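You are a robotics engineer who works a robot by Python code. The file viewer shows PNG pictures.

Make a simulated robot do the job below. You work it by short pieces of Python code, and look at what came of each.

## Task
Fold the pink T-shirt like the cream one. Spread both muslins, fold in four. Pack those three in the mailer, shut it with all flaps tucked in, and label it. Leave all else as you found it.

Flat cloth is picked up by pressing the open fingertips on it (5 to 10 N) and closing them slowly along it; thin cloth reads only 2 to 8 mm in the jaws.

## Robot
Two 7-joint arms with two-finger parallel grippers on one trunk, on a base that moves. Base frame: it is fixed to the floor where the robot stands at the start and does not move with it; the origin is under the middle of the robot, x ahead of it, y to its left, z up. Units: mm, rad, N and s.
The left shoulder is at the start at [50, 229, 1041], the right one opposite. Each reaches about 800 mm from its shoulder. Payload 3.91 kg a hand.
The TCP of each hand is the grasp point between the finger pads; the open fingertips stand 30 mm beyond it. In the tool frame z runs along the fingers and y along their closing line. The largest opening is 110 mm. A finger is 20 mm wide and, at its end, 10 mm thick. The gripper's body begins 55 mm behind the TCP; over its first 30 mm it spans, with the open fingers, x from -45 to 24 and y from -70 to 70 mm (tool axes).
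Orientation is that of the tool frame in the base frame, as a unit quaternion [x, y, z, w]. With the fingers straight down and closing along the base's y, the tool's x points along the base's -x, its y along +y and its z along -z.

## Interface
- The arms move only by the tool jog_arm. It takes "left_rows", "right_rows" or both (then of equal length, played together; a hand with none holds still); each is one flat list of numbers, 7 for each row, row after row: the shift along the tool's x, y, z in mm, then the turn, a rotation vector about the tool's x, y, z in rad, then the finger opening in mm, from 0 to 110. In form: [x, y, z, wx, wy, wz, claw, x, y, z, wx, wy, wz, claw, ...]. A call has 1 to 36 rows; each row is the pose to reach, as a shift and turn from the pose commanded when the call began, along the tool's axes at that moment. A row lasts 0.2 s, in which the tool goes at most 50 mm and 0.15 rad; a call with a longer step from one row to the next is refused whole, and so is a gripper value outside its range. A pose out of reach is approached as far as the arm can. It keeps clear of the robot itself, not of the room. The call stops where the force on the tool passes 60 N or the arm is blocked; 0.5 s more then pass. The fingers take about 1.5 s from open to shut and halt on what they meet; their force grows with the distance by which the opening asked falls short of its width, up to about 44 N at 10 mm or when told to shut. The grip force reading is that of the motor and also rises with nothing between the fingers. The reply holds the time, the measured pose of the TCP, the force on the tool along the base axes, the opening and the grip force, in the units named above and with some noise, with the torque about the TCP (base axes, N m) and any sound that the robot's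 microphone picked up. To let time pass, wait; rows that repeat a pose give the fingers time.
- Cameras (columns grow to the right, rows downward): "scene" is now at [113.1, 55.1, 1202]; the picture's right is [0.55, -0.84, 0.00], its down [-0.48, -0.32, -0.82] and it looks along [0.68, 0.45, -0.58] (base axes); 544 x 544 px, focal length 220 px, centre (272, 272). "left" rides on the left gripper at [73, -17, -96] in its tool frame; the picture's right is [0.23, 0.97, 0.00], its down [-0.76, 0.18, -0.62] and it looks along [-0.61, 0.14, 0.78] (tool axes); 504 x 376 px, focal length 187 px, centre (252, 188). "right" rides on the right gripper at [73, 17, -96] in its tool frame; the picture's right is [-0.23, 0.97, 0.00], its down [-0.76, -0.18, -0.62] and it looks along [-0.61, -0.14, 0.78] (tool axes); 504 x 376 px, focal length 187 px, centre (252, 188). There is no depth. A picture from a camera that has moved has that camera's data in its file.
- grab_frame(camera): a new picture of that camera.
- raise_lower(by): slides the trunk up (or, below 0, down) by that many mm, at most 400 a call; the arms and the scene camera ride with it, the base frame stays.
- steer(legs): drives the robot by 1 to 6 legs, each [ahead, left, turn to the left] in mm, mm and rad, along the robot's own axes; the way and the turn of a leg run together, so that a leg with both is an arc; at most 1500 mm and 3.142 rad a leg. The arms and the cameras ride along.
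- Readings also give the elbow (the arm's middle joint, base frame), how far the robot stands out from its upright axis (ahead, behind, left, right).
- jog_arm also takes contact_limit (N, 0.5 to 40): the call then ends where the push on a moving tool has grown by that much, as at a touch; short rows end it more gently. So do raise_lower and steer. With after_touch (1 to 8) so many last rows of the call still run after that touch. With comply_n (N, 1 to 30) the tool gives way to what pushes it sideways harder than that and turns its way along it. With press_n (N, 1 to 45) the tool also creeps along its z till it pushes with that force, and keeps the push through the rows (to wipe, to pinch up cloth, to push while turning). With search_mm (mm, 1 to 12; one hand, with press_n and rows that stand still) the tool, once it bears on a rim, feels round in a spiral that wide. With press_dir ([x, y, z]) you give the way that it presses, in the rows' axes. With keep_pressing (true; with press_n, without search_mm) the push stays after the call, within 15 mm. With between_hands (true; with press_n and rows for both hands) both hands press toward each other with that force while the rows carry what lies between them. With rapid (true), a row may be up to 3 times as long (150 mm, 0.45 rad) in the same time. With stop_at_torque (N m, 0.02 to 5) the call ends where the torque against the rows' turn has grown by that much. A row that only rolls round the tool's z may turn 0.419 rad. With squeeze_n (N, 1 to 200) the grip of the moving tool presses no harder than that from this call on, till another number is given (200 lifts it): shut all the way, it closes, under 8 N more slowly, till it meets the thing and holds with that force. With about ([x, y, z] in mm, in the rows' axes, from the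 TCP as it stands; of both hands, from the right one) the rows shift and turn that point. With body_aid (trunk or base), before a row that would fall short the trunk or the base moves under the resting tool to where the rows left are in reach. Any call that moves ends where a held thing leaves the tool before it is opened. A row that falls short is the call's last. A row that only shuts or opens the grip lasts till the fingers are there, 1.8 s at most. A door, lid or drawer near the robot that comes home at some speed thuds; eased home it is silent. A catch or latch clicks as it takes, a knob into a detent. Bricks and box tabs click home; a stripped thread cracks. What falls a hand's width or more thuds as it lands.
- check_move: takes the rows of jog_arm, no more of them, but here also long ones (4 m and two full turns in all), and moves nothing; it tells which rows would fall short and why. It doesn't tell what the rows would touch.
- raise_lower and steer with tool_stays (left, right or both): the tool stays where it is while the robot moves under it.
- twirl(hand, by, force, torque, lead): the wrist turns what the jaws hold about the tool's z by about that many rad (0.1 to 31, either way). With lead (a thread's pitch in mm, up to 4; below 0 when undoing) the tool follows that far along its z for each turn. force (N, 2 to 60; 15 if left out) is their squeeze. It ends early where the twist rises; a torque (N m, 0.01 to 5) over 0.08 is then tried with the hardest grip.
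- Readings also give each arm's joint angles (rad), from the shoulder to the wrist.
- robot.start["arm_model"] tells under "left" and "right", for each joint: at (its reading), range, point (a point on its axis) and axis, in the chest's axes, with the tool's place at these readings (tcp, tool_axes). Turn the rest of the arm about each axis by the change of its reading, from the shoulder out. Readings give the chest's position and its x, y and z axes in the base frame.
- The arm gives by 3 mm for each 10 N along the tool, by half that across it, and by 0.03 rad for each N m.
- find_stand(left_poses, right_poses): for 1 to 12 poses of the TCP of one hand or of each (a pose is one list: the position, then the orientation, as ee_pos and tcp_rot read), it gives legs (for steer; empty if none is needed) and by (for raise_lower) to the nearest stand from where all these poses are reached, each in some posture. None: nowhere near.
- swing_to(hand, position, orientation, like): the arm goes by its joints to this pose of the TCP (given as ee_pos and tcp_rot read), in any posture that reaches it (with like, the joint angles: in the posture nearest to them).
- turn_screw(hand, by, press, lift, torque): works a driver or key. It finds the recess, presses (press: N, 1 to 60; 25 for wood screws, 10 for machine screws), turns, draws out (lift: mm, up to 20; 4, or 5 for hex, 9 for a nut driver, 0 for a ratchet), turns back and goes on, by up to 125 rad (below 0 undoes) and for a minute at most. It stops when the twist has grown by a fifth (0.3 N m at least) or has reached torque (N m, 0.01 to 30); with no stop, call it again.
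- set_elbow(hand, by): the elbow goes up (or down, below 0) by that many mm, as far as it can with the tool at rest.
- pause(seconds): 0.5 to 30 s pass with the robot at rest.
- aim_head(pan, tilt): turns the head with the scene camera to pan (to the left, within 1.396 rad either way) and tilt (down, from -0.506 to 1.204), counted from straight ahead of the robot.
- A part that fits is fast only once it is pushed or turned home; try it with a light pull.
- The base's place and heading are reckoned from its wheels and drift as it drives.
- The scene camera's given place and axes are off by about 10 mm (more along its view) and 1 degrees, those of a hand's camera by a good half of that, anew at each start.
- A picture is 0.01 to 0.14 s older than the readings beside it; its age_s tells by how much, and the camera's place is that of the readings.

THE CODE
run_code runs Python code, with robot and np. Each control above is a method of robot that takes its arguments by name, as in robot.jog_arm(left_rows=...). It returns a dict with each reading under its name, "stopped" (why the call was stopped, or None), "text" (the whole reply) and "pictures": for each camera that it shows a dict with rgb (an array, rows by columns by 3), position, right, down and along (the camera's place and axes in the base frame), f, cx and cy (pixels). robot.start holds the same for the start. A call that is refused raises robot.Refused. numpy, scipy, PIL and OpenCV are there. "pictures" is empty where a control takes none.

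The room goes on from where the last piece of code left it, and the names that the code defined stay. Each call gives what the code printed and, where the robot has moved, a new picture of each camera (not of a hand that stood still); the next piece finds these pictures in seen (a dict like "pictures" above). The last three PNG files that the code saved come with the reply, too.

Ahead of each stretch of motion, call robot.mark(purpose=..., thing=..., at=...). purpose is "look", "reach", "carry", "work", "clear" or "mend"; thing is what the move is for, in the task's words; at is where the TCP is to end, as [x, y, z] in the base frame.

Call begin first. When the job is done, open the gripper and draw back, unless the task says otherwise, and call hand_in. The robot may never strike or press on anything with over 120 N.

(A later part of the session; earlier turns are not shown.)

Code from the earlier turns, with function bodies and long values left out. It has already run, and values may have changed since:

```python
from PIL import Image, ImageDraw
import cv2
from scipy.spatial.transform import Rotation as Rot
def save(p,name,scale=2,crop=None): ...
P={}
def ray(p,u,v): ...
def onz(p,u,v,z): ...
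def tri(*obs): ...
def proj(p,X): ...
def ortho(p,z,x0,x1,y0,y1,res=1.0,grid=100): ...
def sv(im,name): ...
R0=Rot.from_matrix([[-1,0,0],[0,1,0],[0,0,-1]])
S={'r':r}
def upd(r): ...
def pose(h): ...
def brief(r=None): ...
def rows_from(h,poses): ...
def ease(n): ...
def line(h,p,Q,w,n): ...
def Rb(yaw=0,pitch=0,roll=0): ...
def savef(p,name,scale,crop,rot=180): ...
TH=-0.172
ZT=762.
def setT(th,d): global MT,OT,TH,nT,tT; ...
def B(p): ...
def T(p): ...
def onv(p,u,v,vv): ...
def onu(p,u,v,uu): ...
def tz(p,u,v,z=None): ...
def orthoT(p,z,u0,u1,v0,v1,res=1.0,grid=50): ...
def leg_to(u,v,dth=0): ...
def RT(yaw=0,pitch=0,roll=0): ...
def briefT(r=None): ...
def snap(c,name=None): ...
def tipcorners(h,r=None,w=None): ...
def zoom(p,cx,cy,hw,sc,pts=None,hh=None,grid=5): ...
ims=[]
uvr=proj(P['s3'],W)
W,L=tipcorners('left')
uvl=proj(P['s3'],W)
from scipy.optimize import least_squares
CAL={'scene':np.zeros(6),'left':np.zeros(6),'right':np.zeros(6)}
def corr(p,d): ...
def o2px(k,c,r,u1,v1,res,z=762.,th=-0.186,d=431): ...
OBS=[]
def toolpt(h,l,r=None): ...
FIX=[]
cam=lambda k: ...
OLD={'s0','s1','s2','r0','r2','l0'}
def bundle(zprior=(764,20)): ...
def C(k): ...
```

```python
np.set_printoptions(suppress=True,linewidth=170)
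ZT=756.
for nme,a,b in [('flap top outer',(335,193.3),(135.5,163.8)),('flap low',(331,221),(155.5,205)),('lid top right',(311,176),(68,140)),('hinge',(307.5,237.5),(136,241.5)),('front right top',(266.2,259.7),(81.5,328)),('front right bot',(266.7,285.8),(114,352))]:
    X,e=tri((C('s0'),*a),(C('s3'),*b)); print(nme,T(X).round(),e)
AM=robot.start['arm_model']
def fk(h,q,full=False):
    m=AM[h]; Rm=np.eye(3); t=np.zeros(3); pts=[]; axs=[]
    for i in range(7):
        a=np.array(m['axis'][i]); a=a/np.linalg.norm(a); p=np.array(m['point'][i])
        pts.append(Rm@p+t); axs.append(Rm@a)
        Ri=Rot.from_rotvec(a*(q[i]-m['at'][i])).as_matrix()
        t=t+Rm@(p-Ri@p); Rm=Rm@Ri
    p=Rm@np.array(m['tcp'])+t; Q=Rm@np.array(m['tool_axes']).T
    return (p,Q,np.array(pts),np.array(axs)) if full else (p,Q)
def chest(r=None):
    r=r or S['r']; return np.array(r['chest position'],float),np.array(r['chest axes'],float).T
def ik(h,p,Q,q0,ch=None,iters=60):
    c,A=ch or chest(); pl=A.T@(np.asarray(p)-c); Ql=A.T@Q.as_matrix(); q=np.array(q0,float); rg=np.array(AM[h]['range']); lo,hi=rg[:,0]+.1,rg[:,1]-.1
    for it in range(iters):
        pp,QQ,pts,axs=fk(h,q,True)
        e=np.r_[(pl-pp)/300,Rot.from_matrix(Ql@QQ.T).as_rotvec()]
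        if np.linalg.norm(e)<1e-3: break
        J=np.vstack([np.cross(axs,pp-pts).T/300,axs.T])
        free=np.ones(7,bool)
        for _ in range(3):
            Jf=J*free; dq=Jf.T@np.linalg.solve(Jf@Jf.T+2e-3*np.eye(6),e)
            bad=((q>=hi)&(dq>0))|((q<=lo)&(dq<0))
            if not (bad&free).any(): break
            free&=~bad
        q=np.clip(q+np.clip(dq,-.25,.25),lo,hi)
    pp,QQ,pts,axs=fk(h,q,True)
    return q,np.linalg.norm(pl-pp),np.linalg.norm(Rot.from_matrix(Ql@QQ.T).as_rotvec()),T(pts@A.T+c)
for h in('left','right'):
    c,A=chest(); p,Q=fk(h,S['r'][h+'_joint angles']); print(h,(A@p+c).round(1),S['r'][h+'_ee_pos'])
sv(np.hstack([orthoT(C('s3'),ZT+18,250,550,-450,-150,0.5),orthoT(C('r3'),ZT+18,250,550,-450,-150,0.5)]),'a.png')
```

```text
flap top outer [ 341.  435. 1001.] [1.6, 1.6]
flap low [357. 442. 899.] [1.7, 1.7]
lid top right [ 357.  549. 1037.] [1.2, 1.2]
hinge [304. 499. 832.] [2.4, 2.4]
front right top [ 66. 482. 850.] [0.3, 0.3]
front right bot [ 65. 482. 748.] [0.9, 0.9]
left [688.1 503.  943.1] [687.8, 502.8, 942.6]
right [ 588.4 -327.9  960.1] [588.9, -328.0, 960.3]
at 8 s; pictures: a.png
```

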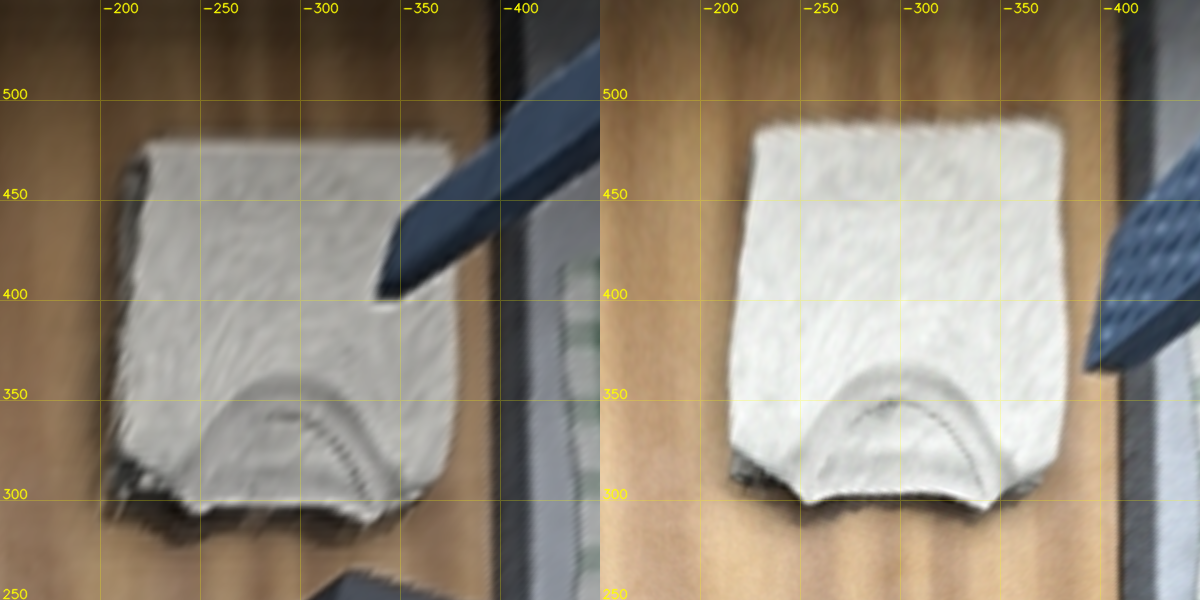

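```python
s3=C('s3')
print('box bottom',tz(s3,114,352,752).round(),tz(s3,154,271.5,752).round())
for nme,px in dict(frt=(81.5,328),hinge=(138,241.5),lidtop=(69,140),tuck=(20,75)).items(): print(nme,onv(s3,*px,474).round())
for nme,px in dict(flaptop=(135.5,163.8),flaplow=(155.5,205),flapbot=(145,236)).items(): print(nme,onu(s3,*px,265).round())
c,A=chest()
qR=S['r']['right_joint angles']; qL=S['r']['left_joint angles']
zt=ZT+30
for dz in (0,60):
  ch=(c+[0,0,dz],A); print('dz',dz)
  q=qR
  for p,y,pt in [((300,-5,zt),1.57,0),((300,-80,zt+40),1.57,0),((300,50,zt+130),1.57,-.2),((300,165,zt+15),1.57,-.6),((300,330,zt),1.57,.25),((300,80,zt+15),1.57,.6)]:
    q,e,a,pts=ik('right',B(p),RT(y,pt),q,ch); print('R',p,round(e),round(a,2),q.round(2),pts[3].round(),pts[5].round())
  q=qL
  for p,y,pt in [((60,350,940),-.8,0),((55,66,zt),-1.57,0),((55,-10,zt+40),-1.57,0),((55,90,zt+15),-1.57,.5),((55,262,zt),-1.57,0),((55,150,zt+15),-1.57,-.5)]:
    q,e,a,pts=ik('left',B(p),RT(y,pt),q,ch); print('L',p,round(e),round(a,2),q.round(2),pts[3].round(),pts[5].round())
```

```text
box bottom [ 63. 480. 752.] [277. 475. 752.]
frt [ 61. 474. 858.]
hinge [283. 474. 851.]
lidtop [ 268.  474. 1067.]
tuck [ 255.  474. 1143.]
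flaptop [ 265.  387. 1032.]
flaplow [265. 385. 956.]
flapbot [265. 438. 881.]
dz 0
R (300, -5, 786.0) 0 0.0 [ 1.45  0.6  -1.6   1.47  1.48 -1.47 -0.7 ] [  93. -221. 1008.] [300.  -5. 976.]
R (300, -80, 826.0) 0 0.0 [ 1.52  0.78 -1.57  1.51  1.54 -1.53 -0.84] [  63. -264. 1028.] [ 300.  -80. 1016.]
R (300, 50, 916.0) 0 0.0 [ 1.7   0.36 -1.57  1.37  1.57 -1.81 -0.58] [ 122. -154. 1078.] [ 300.   88. 1102.]
R (300, 165, 801.0) 0 0.0 [ 1.51 -0.26 -1.83  0.74  1.38 -1.87 -0.59] [ 123.   37. 1017.] [300. 272. 958.]
R (300, 330, 786.0) 0 0.0 [ 1.4  -0.29 -1.51  0.69  1.52 -1.31 -0.62] [116.  46. 991.] [300. 283. 970.]
R (300, 80, 801.0) 0 0.0 [ 1.19  0.62 -1.26  1.47  1.7  -1.2  -0.85] [  75. -227.  949.] [300. -27. 958.]
L (60, 350, 940) 3 0.01 [ 2.33  0.94 -1.98  2.41  2.03 -1.41  0.55] [ -18.  636. 1170.] [  64.  349. 1131.]
L (55, 66, 786.0) 0 0.0 [ 1.73 -0.13 -1.89  1.82  1.65 -1.2   0.35] [ 132.  336. 1083.] [ 55.  66. 976.]
L (55, -10, 826.0) 1 0.0 [ 1.46 -0.3  -1.57  1.55  1.47 -1.6   0.28] [ 119.  285. 1009.] [  55.   -9. 1016.]
L (55, 90, 801.0) 0 0.0 [ 1.27  0.32 -1.58  2.17  1.13 -1.17  0.3 ] [118. 475. 951.] [ 55. 181. 968.]
L (55, 262, 786.0) 0 0.0 [ 1.46  0.61 -1.73  2.36  1.35 -1.48  0.2 ] [  95.  558. 1008.] [ 55. 262. 976.]
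L (55, 150, 801.0) 0 0.0 [ 1.53 -0.11 -1.77  1.79  1.65 -1.86  0.36] [ 136.  343. 1022.] [ 55.  59. 968.]
dz 60
R (300, -5, 786.0) 0 0.0 [ 1.38  0.57 -1.68  1.41  1.44 -1.34 -0.71] [  94. -212. 1047.] [300.  -5. 976.]
R (300, -80, 826.0) 0 0.0 [ 1.45  0.76 -1.65  1.47  1.5  -1.4  -0.85] [  65. -260. 1069.] [ 300.  -80. 1016.]
R (300, 50, 916.0) 0 0.0 [ 1.63  0.37 -1.65  1.39  1.53 -1.69 -0.56] [ 124. -156. 1115.] [ 300.   88. 1102.]
R (300, 165, 801.0) 0 0.0 [ 1.31 -0.3  -1.67  0.61  1.09 -1.84 -0.65] [ 109.   49. 1024.] [300. 272. 958.]
R (300, 330, 786.0) 4 0.01 [ 1.3  -0.3  -1.57  0.64  1.5  -1.2  -0.66] [ 109.   49. 1022.] [296. 278. 971.]
R (300, 80, 801.0) 0 0.0 [ 1.15  0.6  -1.38  1.39  1.72 -1.07 -0.95] [  73. -221.  996.] [300. -27. 958.]
L (60, 350, 940) 14 0.03 [ 2.18  0.89 -2.09  2.41  1.84 -1.3   0.58] [   8.  627. 1211.] [  78.  346. 1132.]
L (55, 66, 786.0) 0 0.0 [ 1.57 -0.15 -1.97  1.76  1.49 -1.18  0.36] [ 134.  332. 1092.] [ 55.  66. 976.]
L (55, -10, 826.0) 0 0.0 [ 1.33 -0.3  -1.66  1.51  1.35 -1.54  0.26] [ 112.  285. 1030.] [  55.  -10. 1016.]
L (55, 90, 801.0) 0 0.0 [ 1.2   0.32 -1.71  2.1   1.   -1.05  0.28] [110. 476. 988.] [ 55. 181. 968.]
L (55, 262, 786.0) 0 0.0 [ 1.4   0.58 -1.9   2.29  1.18 -1.35  0.21] [  96.  551. 1049.] [ 55. 262. 976.]
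L (55, 150, 801.0) 0 0.0 [ 1.4  -0.12 -1.87  1.73  1.52 -1.8   0.33] [ 131.  340. 1044.] [ 55.  59. 968.]
at 8 s; pictures: none, as the robot has not moved
```

```python
from scipy.interpolate import PchipInterpolator, CubicSpline
def ypr(h,r=None):
    r=r or S['r']; Q=Rot.from_euler('z',-TH)*Rot.from_quat(r[h+'_tcp_rot'])*R0.inv(); return Q.as_euler('ZYX')*[1,-1,1]
W={'left':110.,'right':110.}
def cur(h): return T(S['r'][h+'_ee_pos'])
def tip2tcp(p,e,l=(0,0,30)):
    return np.asarray(p,float)-(RT(*e).apply(l))@MT
def curtip(h,l=(0,0,30)): return T(toolpt(h,l))
def sample(h,wps,n=None,l=None):
    """wps: (row index, pos(table), (yaw,pitch,roll), w). pos is that of tool point l (default TCP)."""
    l=(0,0,0) if l is None else l
    e0=ypr(h); e1=np.array(list(wps[0][2])+[0]*(3-len(wps[0][2])),float)
    e0[0]+=2*np.pi*np.round((e1[0]-e0[0])/(2*np.pi))
    ts=[0]+[w[0] for w in wps]
    Y=[np.r_[curtip(h,l),e0]]+[np.r_[w[1],list(w[2])+[0]*(3-len(w[2]))] for w in wps]
    Y=np.array(Y,float); ts=np.array(ts,float)
    f=PchipInterpolator(np.r_[-1,ts,ts[-1]+1],np.vstack([Y[0],Y,Y[-1]]))
    ws=[W[h]]+[w[3] for w in wps]
    out=[]
    for k in range(1,int(n or ts[-1])+1):
        y=f(min(k,ts[-1])); Q=RT(*y[3:]); out.append((B(y[:3])-Q.apply(l),Q,float(np.interp(k,ts,ws))))
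    return out
def run(L=None,R=None,dry=False,force=False,quiet=False,check=True,**kw):
    a={}
    n=max(len(L or []),len(R or []))
    for h,X in(('left',L),('right',R)):
        if X:
            X=list(X)+[X[-1]]*(n-len(X)); a[h+'_rows']=rows_from(h,X)
            ps=np.array([pose(h)[0]]+[x[0] for x in X]); Qs=[pose(h)[1]]+[x[1] for x in X]
            ms=np.linalg.norm(np.diff(ps,axis=0),axis=1).max(); ma=max((Qs[i].inv()*Qs[i+1]).magnitude() for i in range(n))
            if dry or ms>50 or ma>.15: print(h,'max step',round(ms,1),round(ma,3))
    if check:
        c=robot.check_move(**a)['text']
        if dry or 'short' in c: print(c)
        if dry or ('short' in c and not force): return None
    r=upd(robot.jog_arm(**a,**kw))
    for h,X in(('left',L),('right',R)):
        if X: W[h]=X[-1][2]
    if not quiet: briefT()
    return r
def go(left=None,right=None,l=(0,0,30),lr=None,**kw):
    return run(sample('left',left,l=l) if left else None,sample('right',right,l=lr or l) if right else None,**kw)
def mark(purpose,thing,p): robot.mark(purpose=purpose,thing=thing,at=[round(float(x),1) for x in B(p)])
H=np.pi/2
Lw=[(4,(140,520,915),(-.25,0),90),(9,(120,330,900),(-.8,0),60),(15,(66,100,815),(-1.45,0),34),(18,(59,67,782),(-H,0),34)]
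Rw=[(7,(265,-130,890),(.6,.2),70),(15,(305,-15,805),(1.5,0),34),(18,(308,-5,782),(H,0),34)]
go(Lw,Rw,dry=True)
```

```text
left max step 49.2 0.125
right max step 22.5 0.142
every row is in reach
at 8 s; pictures: scene
```

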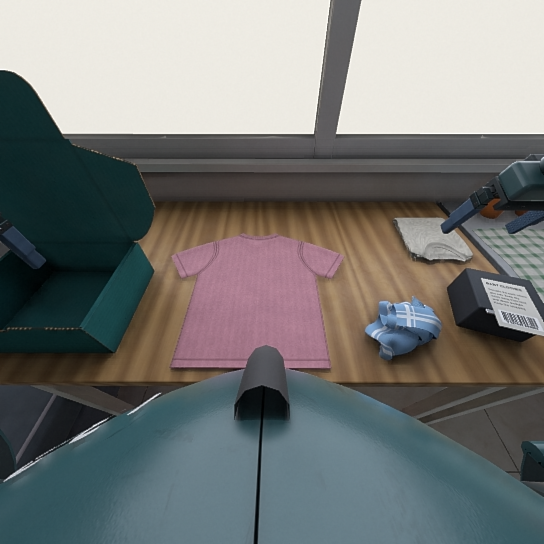

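```python
mark('reach','pink T-shirt',(308,-5,812))
go(Lw,Rw)
snap('scene','s4');snap('left','l4');snap('right','r4')
def fl(p,sc=2): return np.array(Image.fromarray(p['rgb']).resize((int(p['rgb'].shape[1]*sc),int(p['rgb'].shape[0]*sc)),Image.BICUBIC).rotate(180))
def handview(h,k,u,v,z=None,hw=70,res=.25):
    z=ZT if z is None else z
    im=orthoT(C(k),z,u-hw,u+hw,v-hw,v+hw,res,20)
    Wd,_=tipcorners(h); t=T(Wd)
    for idx in ((0,1,3,2),(4,5,7,6)):
        pts=np.array([[(v+hw-t[i,1])/res,(u+hw-t[i,0])/res] for i in idx]).round().astype(np.int32)
        cv2.polylines(im,[pts],True,(255,0,0),1)
    return im
sv(np.hstack([handview('left','l4',59,67),handview('right','r4',308,-5)]),'a.png')
```

```text
t 12.5 stopped: None | base [-220.  170.] -0.003 chest z 1039.6
  left [ 59.5  66.5 811.6] ypr [-1.575 -0.003 -0.   ] F [-0.1 -0.2  0.5] w 34.1 g 0.1 elb [ 125.  336. 1117.] q [ 1.85 -0.13 -1.89  1.83  1.77 -1.17  0.31]
  right [308.3  -4.9 812.6] ypr [ 1.573 -0.002  0.001] F [-0.4  0.   0. ] w 34.1 g 0.1 elb [  95. -216. 1006.] q [ 1.44  0.58 -1.49  1.44  1.46 -1.57 -0.73]
at 12 s; pictures: scene, right, left, a.png
```

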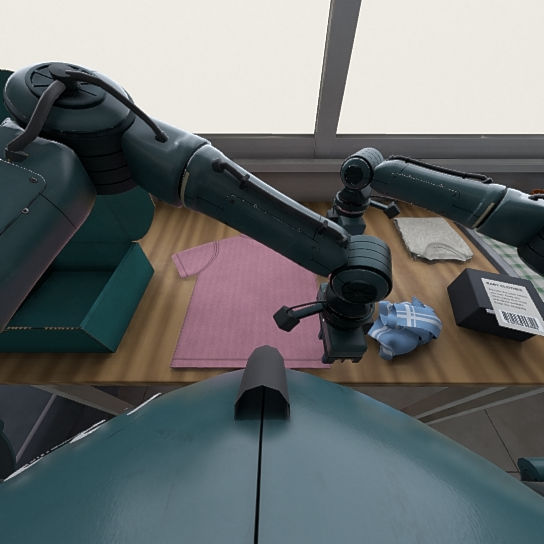

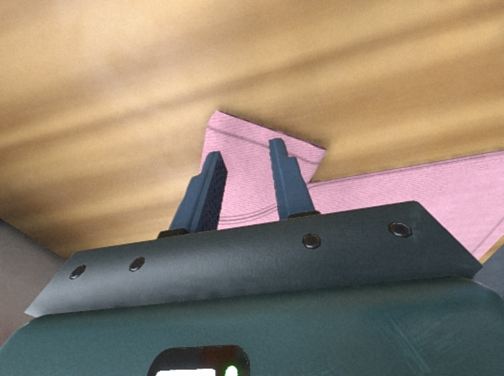

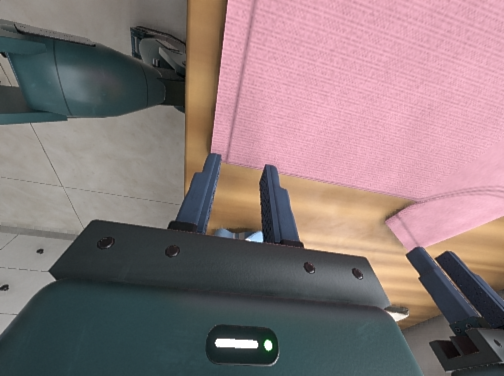

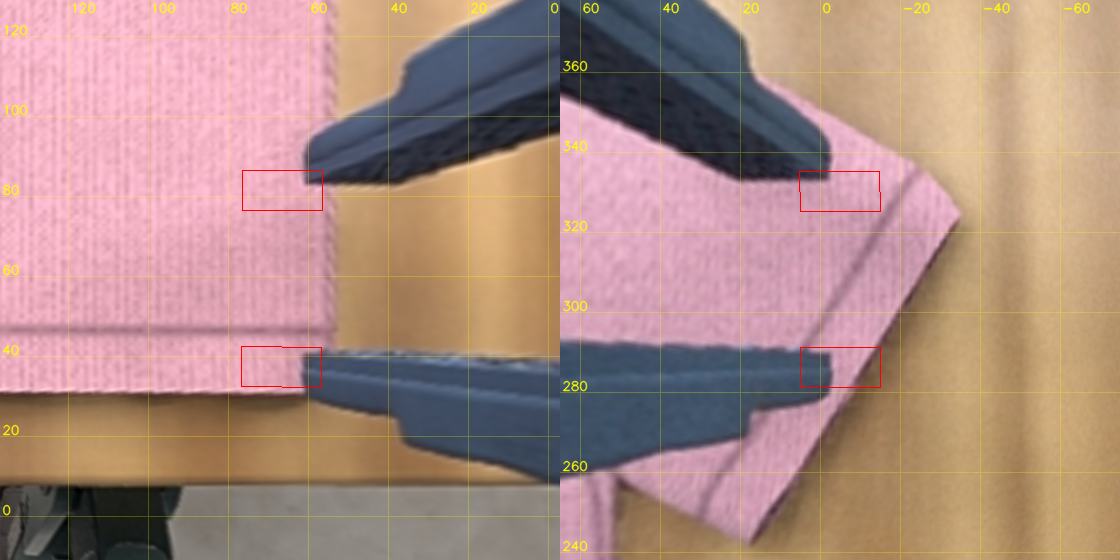

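```python
def rel(h,steps):
    """steps: list of (shift in table frame, w) -> poses"""
    p,Q=pose(h); return [(p+MT@np.asarray(d,float),Q,w) for d,w in steps]
mark('reach','pink T-shirt',(308,-5,786))
L=rel('left',[((1,-1,-6),34),((1,-1,-12),34)]+[((1,-1,-12),34)]*6)
R=rel('right',[((0,0,-6),34),((0,0,-12),34)]+[((0,0,-12),34)]*6)
run(L,R,press_n=7)
```

```text
t 14.2 stopped: None | base [-220.  170.] -0.003 chest z 1039.4
  left [ 60.   65.9 790.7] ypr [-1.572 -0.003 -0.   ] F [0.9 0.6 7.4] w 34.0 g 0.1 elb [ 127.  331. 1104.] q [ 1.81 -0.15 -1.93  1.81  1.72 -1.14  0.32]
  right [308.2  -5.  788.8] ypr [ 1.573 -0.003 -0.   ] F [-1.3 -0.8  7.8] w 34.1 g 0.7 elb [  95. -214.  994.] q [ 1.4   0.58 -1.5   1.43  1.43 -1.53 -0.73]
at 14 s; pictures: scene, right, left
```

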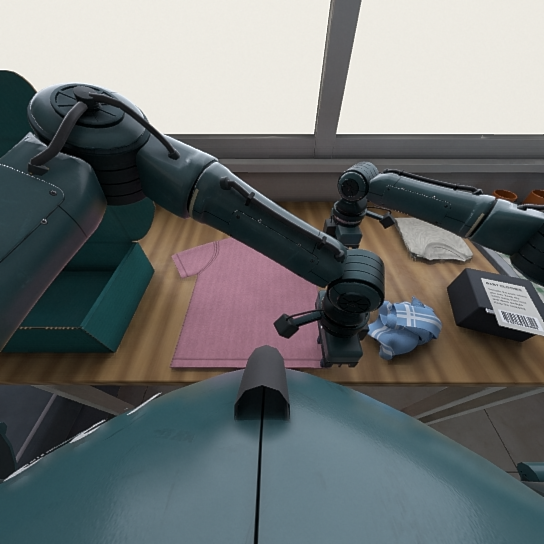

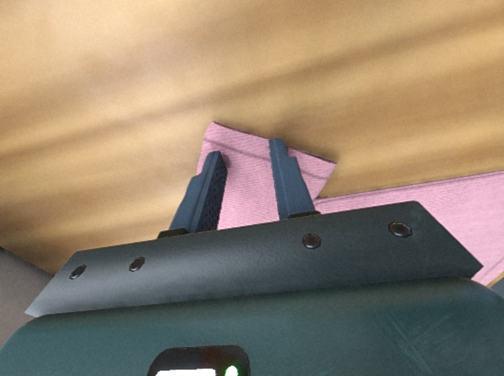

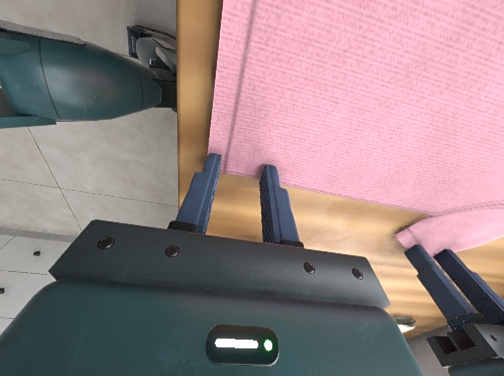

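```python
ZT=758.
def closing(h,d,w0=None,step=4.25):
    w0=W[h] if w0 is None else w0; n=int(np.floor(w0/step+1e-6))
    return rel(h,[(np.asarray(d,float)*k/n,w0*(1-k/n)) for k in range(1,n+1)]+[(d,0)]*2)
mark('work','pink T-shirt',(300,-5,789))
run(closing('left',(13,0,0)),closing('right',(-8,0,0)),press_n=7)
def crops(*items,sc=5,hw=60,hh=50):
    out=[]
    for k in items:
        p=P[k]; cx,cy=(246,150) if k[0]=='r' else (243,165)
        out.append(np.array(Image.fromarray(p['rgb']).crop((cx-hw,cy-hh,cx+hw,cy+hh)).resize((2*hw*sc,2*hh*sc),Image.BICUBIC).rotate(180)))
    return np.hstack(out)
snap('left','l5');snap('right','r5'); sv(crops('l5','r5'),'a.png')
```

```text
t 16.5 stopped: None | base [-220.  170.] -0.003 chest z 1039.4
  left [ 72.5  65.9 790.5] ypr [-1.573  0.    -0.003] F [-0.4  1.5  7.9] w 4.5 g 7.5 elb [ 129.  335. 1101.] q [ 1.8  -0.14 -1.93  1.78  1.73 -1.14  0.27]
  right [300.8  -3.9 788.8] ypr [ 1.57   0.001 -0.008] F [1.5 0.4 5.7] w 3.9 g 9.4 elb [  91. -220.  993.] q [ 1.39  0.6  -1.5   1.48  1.42 -1.52 -0.7 ]
at 16 s; pictures: scene, right, left, a.png
```

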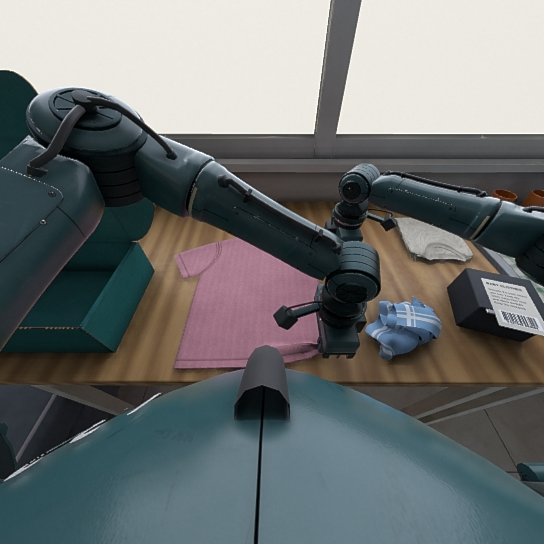

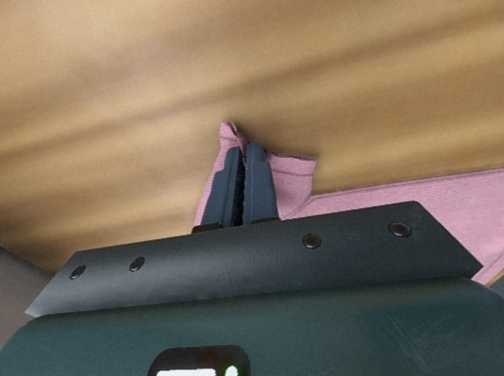

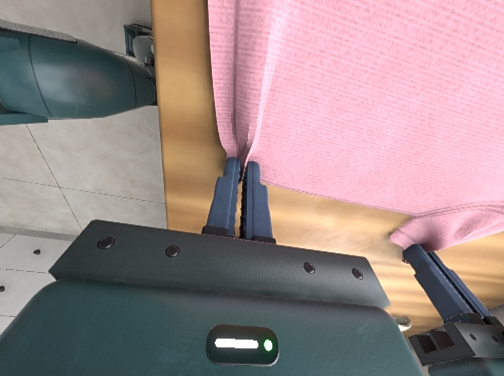

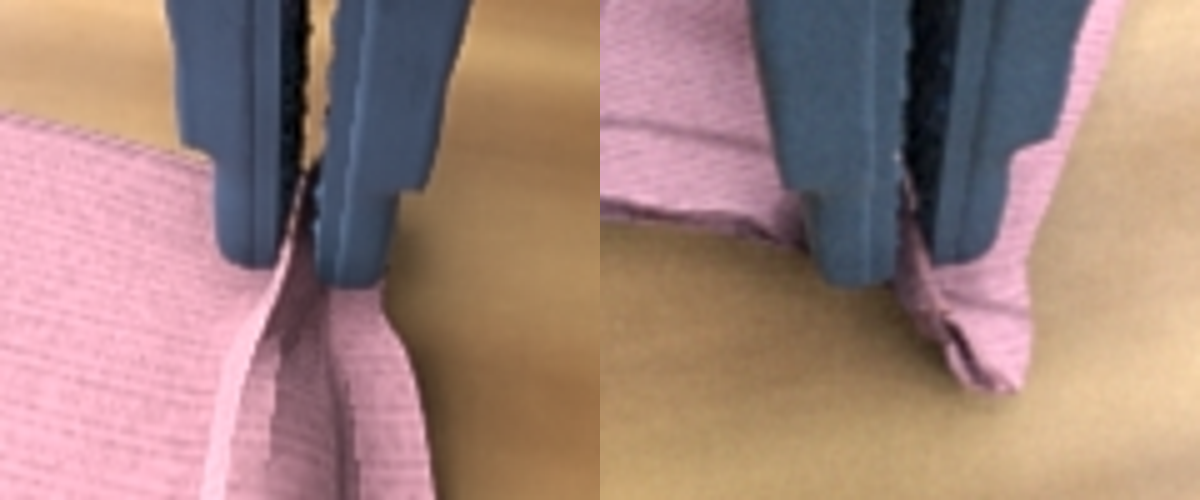

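```python
mark('work','pink T-shirt',(302,-62,808))
go([(2,(70,60,770),(-H,0),0),(7,(68,8,778),(-H,0),0)],[(2,(302,-10,769),(H,0),0),(7,(302,-62,778),(H,0),0)])
snap('scene','s6');snap('left','l6');snap('right','r6')
sv(orthoT(C('s6'),760,-20,480,-150,500,0.6),'a.png')
sv(np.hstack([orthoT(C('l6'),760,-20,480,-150,300,0.7),orthoT(C('r6'),760,-20,480,-150,300,0.7)]),'b.png')
```

```text
t 18.2 stopped: None | base [-220.  170.] -0.003 chest z 1039.5
  left [ 68.4   8.3 805.8] ypr [-1.567 -0.002  0.001] F [0.3 0.5 0.2] w 4.4 g 7.4 elb [ 116.  288. 1094.] q [ 1.78 -0.3  -1.86  1.58  1.78 -1.23  0.24]
  right [301.3 -63.2 803.8] ypr [1.57  0.002 0.006] F [-0.8  0.3 -0.4] w 3.9 g 9.4 elb [  70. -254. 1000.] q [ 1.4   0.73 -1.46  1.49  1.45 -1.56 -0.82]
at 18 s; pictures: scene, right, left, a.png, b.png
```

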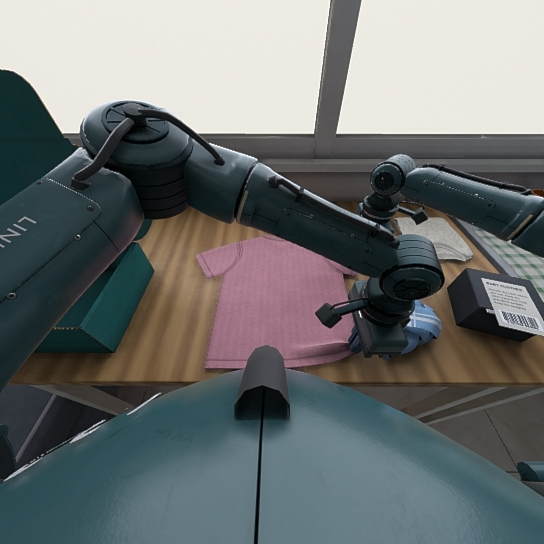

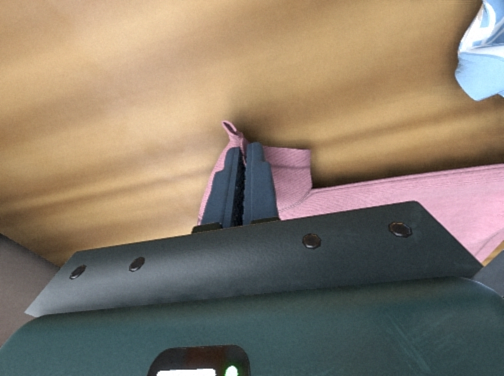

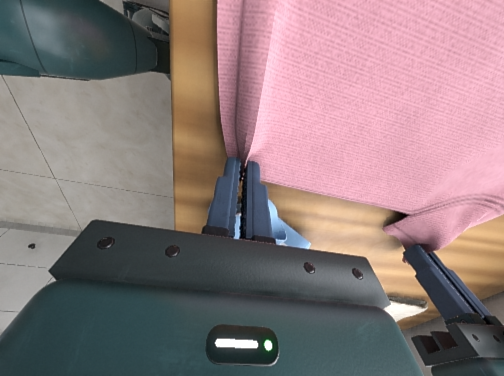

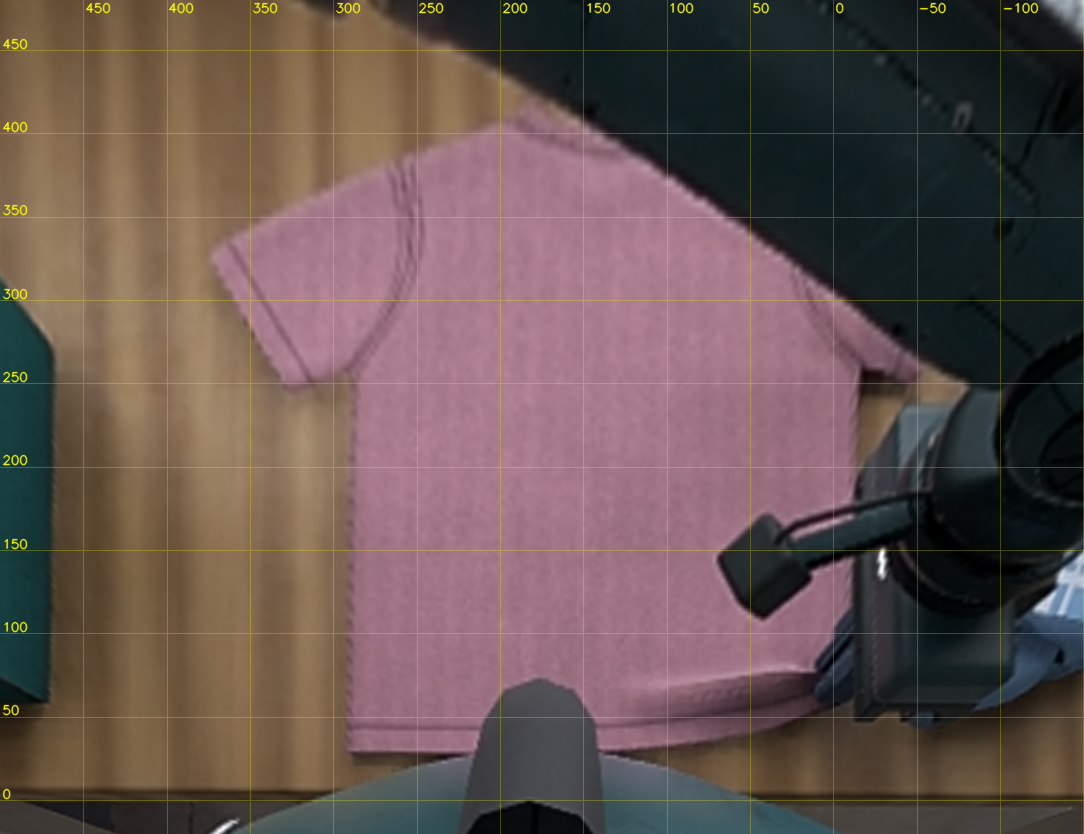

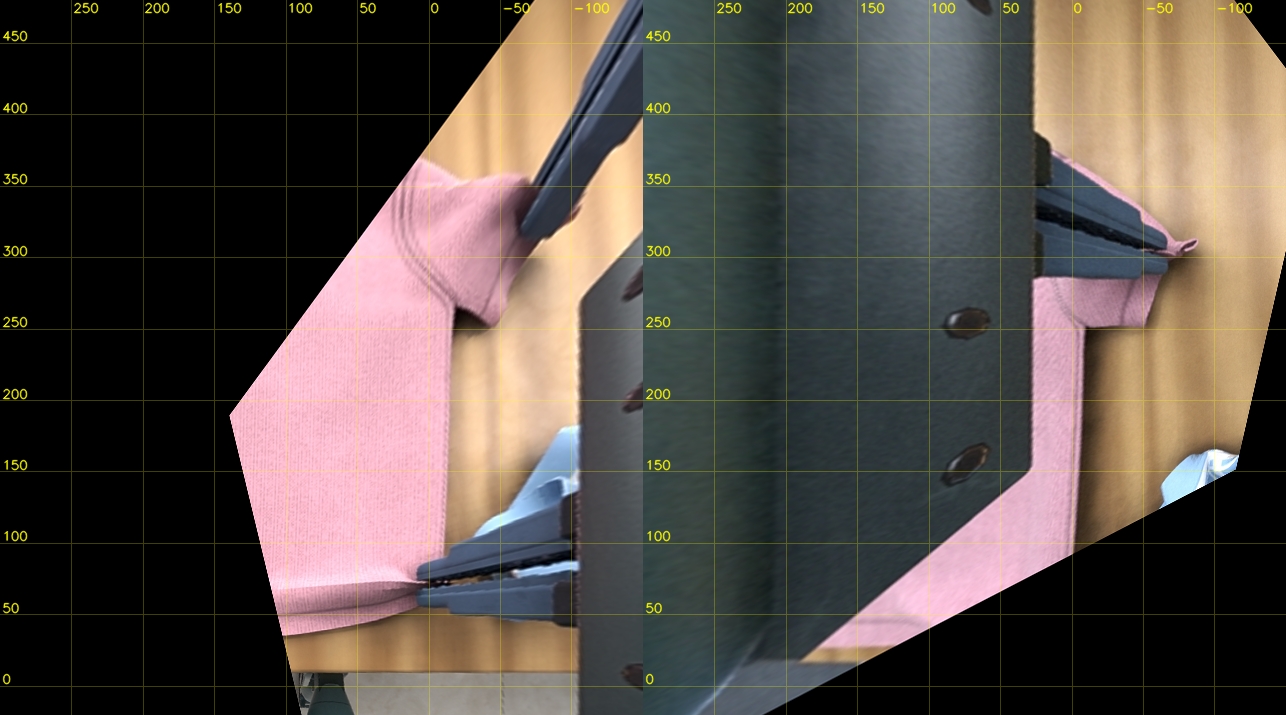

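```python
Lw=[(3,(66,24,791),(-H,.1),0),(6,(63,52,799),(-H,.3),0),(9,(61,78,792),(-H,.5),0),(12,(60,94,778),(-H,.62),0)]
Rw=[(3,(302,-22,830),(H,-.1),0),(6,(303,45,860),(H,-.3),0),(9,(305,118,834),(H,-.5),0),(12,(306,160,784),(H,-.6),0)]
mark('work','pink T-shirt',(306,177,809))
go(Lw,Rw)
snap('scene','s7');snap('left','l7');snap('right','r7')
sv(orthoT(C('s7'),762,-20,480,-150,500,0.6),'a.png')
sv(np.hstack([fl(P['l7'],1.6),fl(P['r7'],1.6)]),'b.png')
```

```text
t 21.2 stopped: None | base [-220.  170.] -0.003 chest z 1040.9
  left [ 60.5 111.2 802.1] ypr [-1.578  0.62   0.006] F [0.3 0.8 0.8] w 4.4 g 8.0 elb [ 125.  496. 1063.] q [ 1.67  0.38 -1.98  2.24  1.11 -0.64  0.48]
  right [305.7 176.6 807.5] ypr [ 1.57  -0.606  0.001] F [-1.7 -0.3 -0.1] w 4.0 g 9.9 elb [ 114.   61. 1024.] q [ 1.53 -0.35 -1.92  0.61  1.47 -1.84 -0.65]
at 21 s; pictures: scene, right, left, a.png, b.png
```

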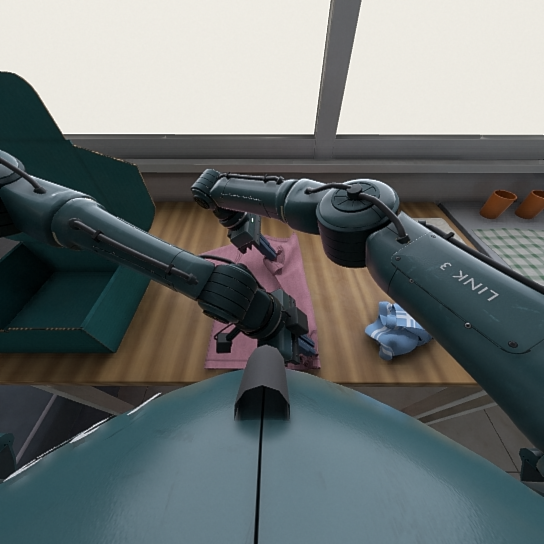

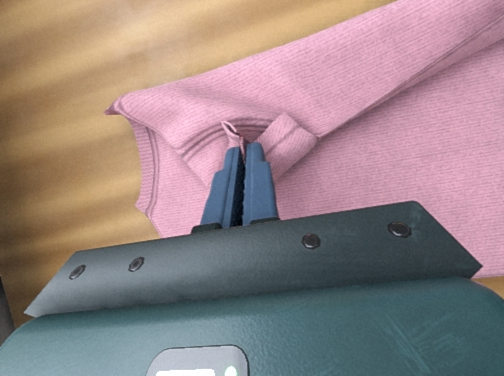

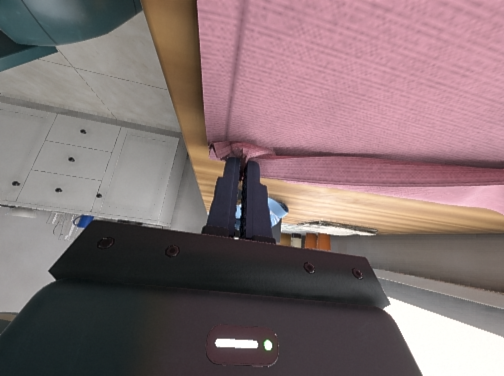

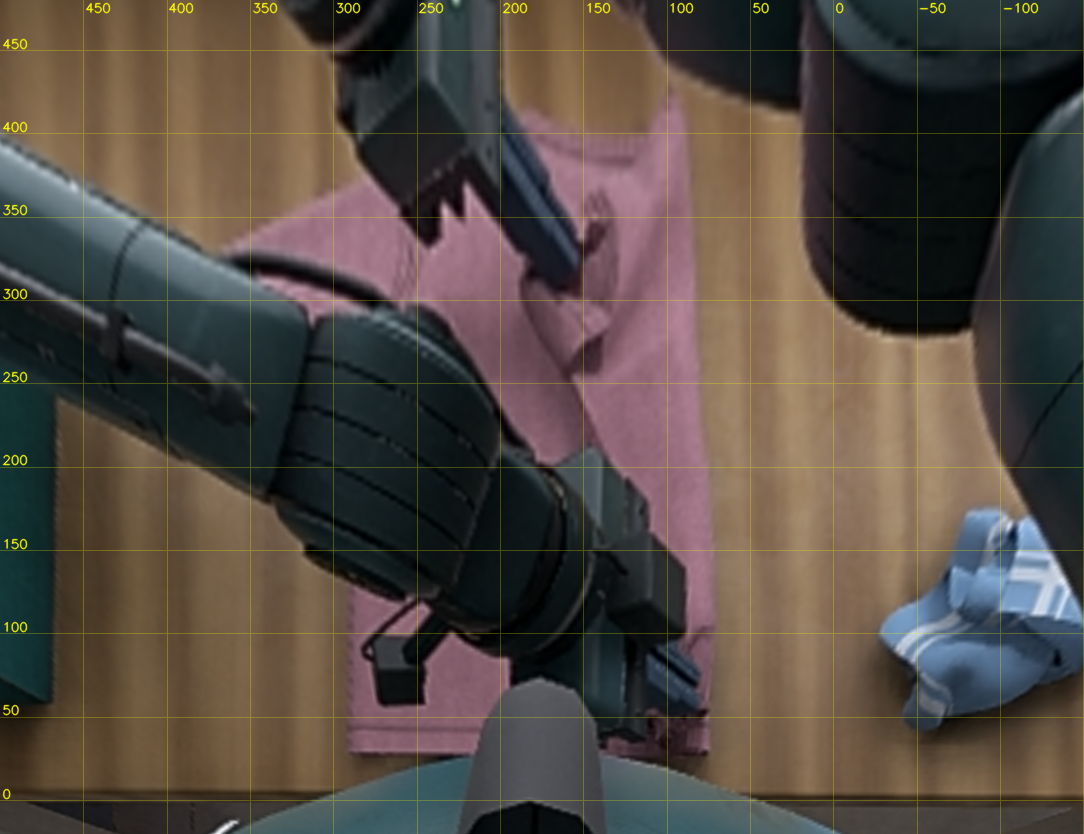

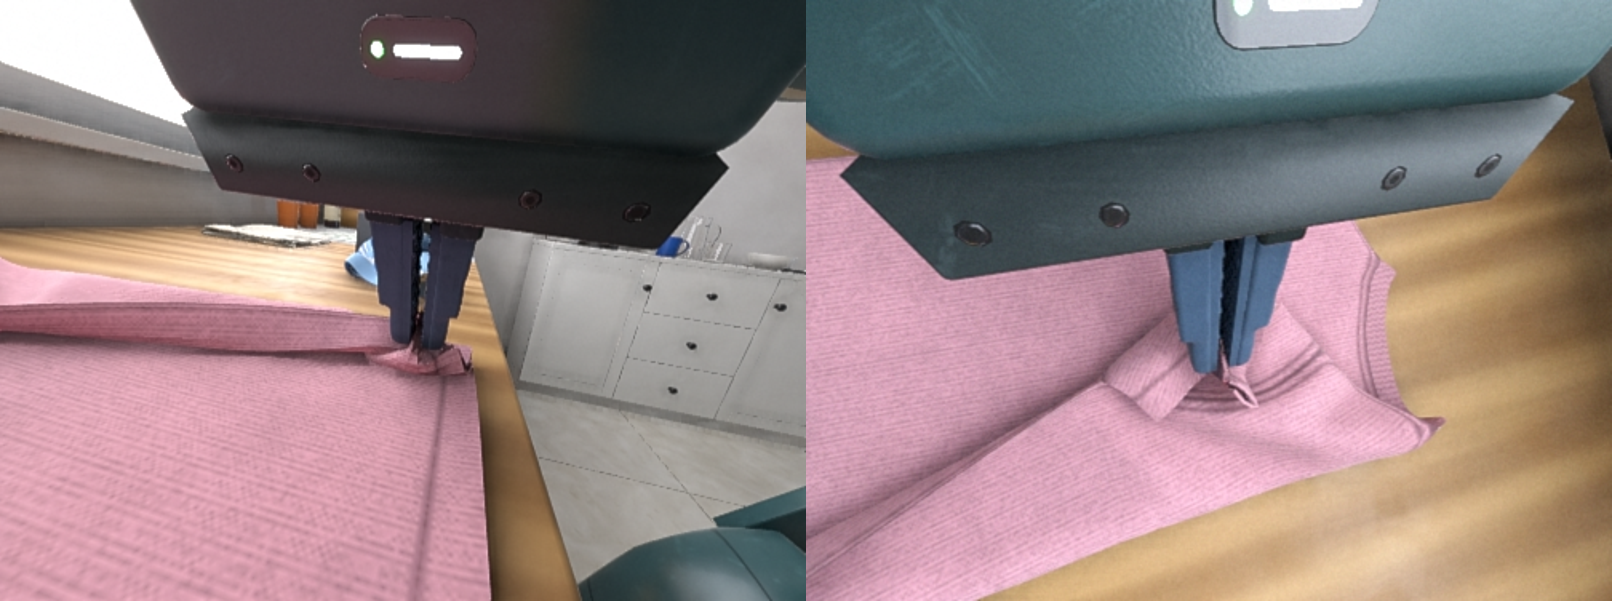

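```python
Lw=[(4,(60,58,792),(-H,.66),0),(8,(60,73,780),(-H,.85),0)]
Rw=[(2,(306,112,822),(H,-.55),0),(4,(306,68,834),(H,-.55),0),(8,(306,104,786),(H,-.7),0)]
mark('mend','pink T-shirt',(306,123,809))
go(Lw,Rw)
snap('scene','s8');snap('left','l8');snap('right','r8')
sv(orthoT(C('s8'),762,-20,480,-150,500,0.6),'a.png')
sv(np.hstack([fl(P['l8'],1.6),fl(P['r8'],1.6)]),'b.png')
```

```text
t 23.2 stopped: None | base [-220.  170.] -0.003 chest z 1040.4
  left [ 60.4  95.2 799.7] ypr [-1.559  0.848 -0.007] F [-1.   0.   0.6] w 4.4 g 7.6 elb [ 114.  521. 1009.] q [ 1.48  0.48 -1.94  2.24  0.85 -0.51  0.53]
  right [305.2 124.4 809.2] ypr [ 1.583 -0.701  0.007] F [-0.9  0.1 -0.7] w 3.9 g 9.6 elb [ 129.   18. 1039.] q [ 1.6  -0.2  -2.01  0.84  1.51 -1.85 -0.59]
at 23 s; pictures: scene, right, left, a.png, b.png
```

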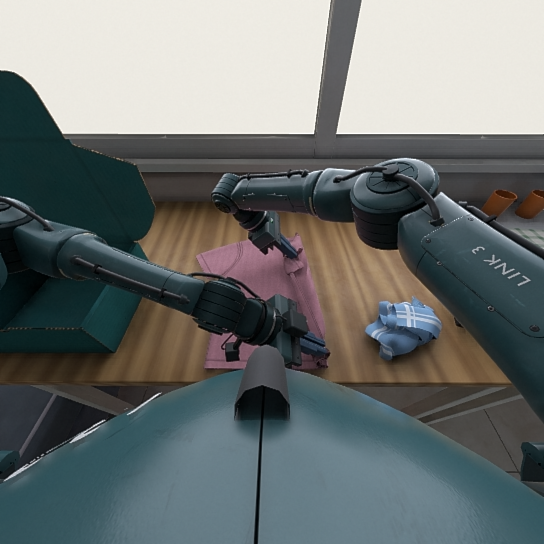

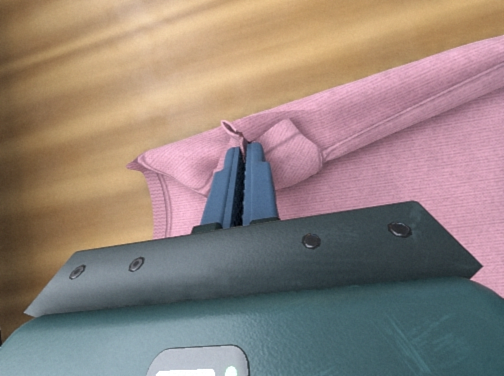

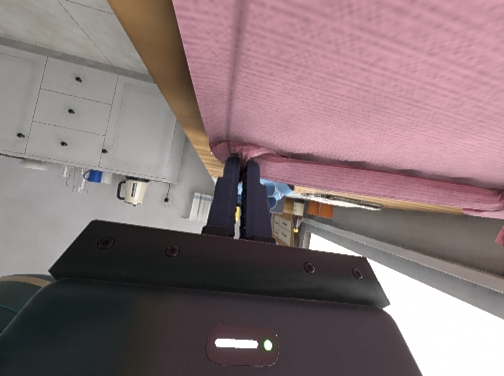

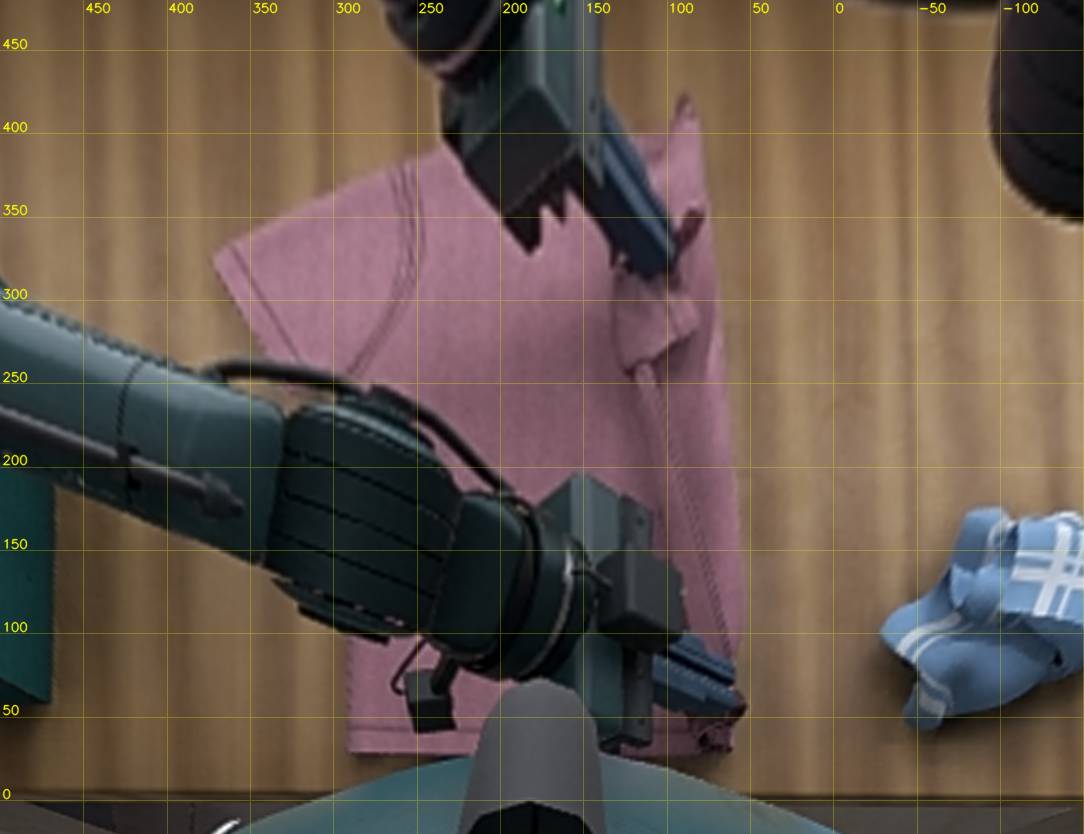

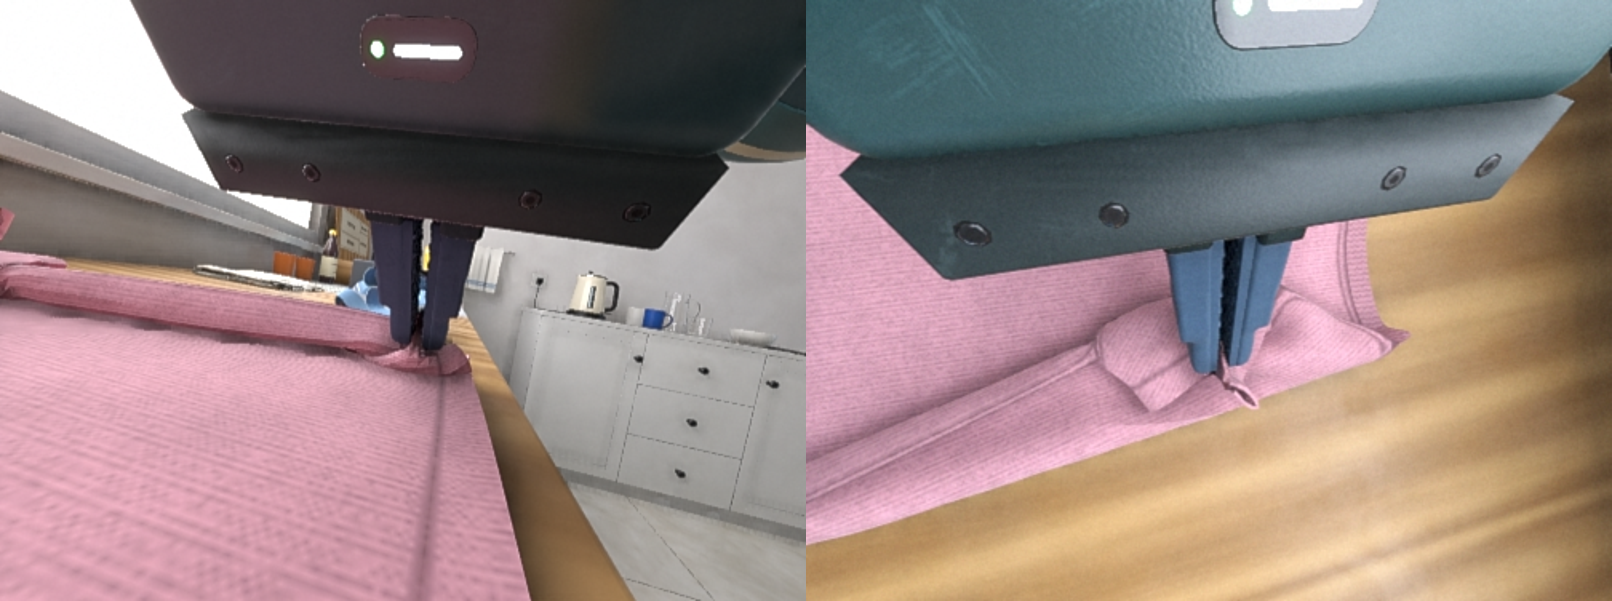

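```python
Lw=[(3,(60,76,780),(-H,.85),30),(5,(60,105,790),(-H,.75),34),(11,(59,225,815),(-H,.1),34)]
Rw=[(3,(306,107,787),(H,-.7),30),(5,(306,130,802),(H,-.62),34),(11,(310,235,835),(H,0),34)]
mark('clear','pink T-shirt',(310,235,865))
go(Lw,Rw)
snap('scene','s9');snap('left','l9');snap('right','r9')
sv(orthoT(C('s9'),762,-20,480,-150,500,0.6),'a.png')
sv(np.hstack([fl(P['l9'],1.6),fl(P['r9'],1.6)]),'b.png')
```

```text
t 25.7 stopped: None | base [-220.  170.] -0.003 chest z 1040.1
  left [ 58.5 227.9 844. ] ypr [-1.575  0.103  0.003] F [-0.3 -0.1  0.7] w 34.8 g 0.1 elb [  86.  512. 1175.] q [ 2.09  0.44 -2.07  2.35  1.72 -0.97  0.19]
  right [310.8 233.5 865.6] ypr [ 1.563  0.003 -0.003] F [-0.1  0.2 -0.2] w 34.6 g 0.1 elb [ 135.  -11. 1062.] q [ 1.65 -0.1  -1.66  0.92  1.69 -1.54 -0.55]
at 26 s; pictures: scene, right, left, a.png, b.png
```

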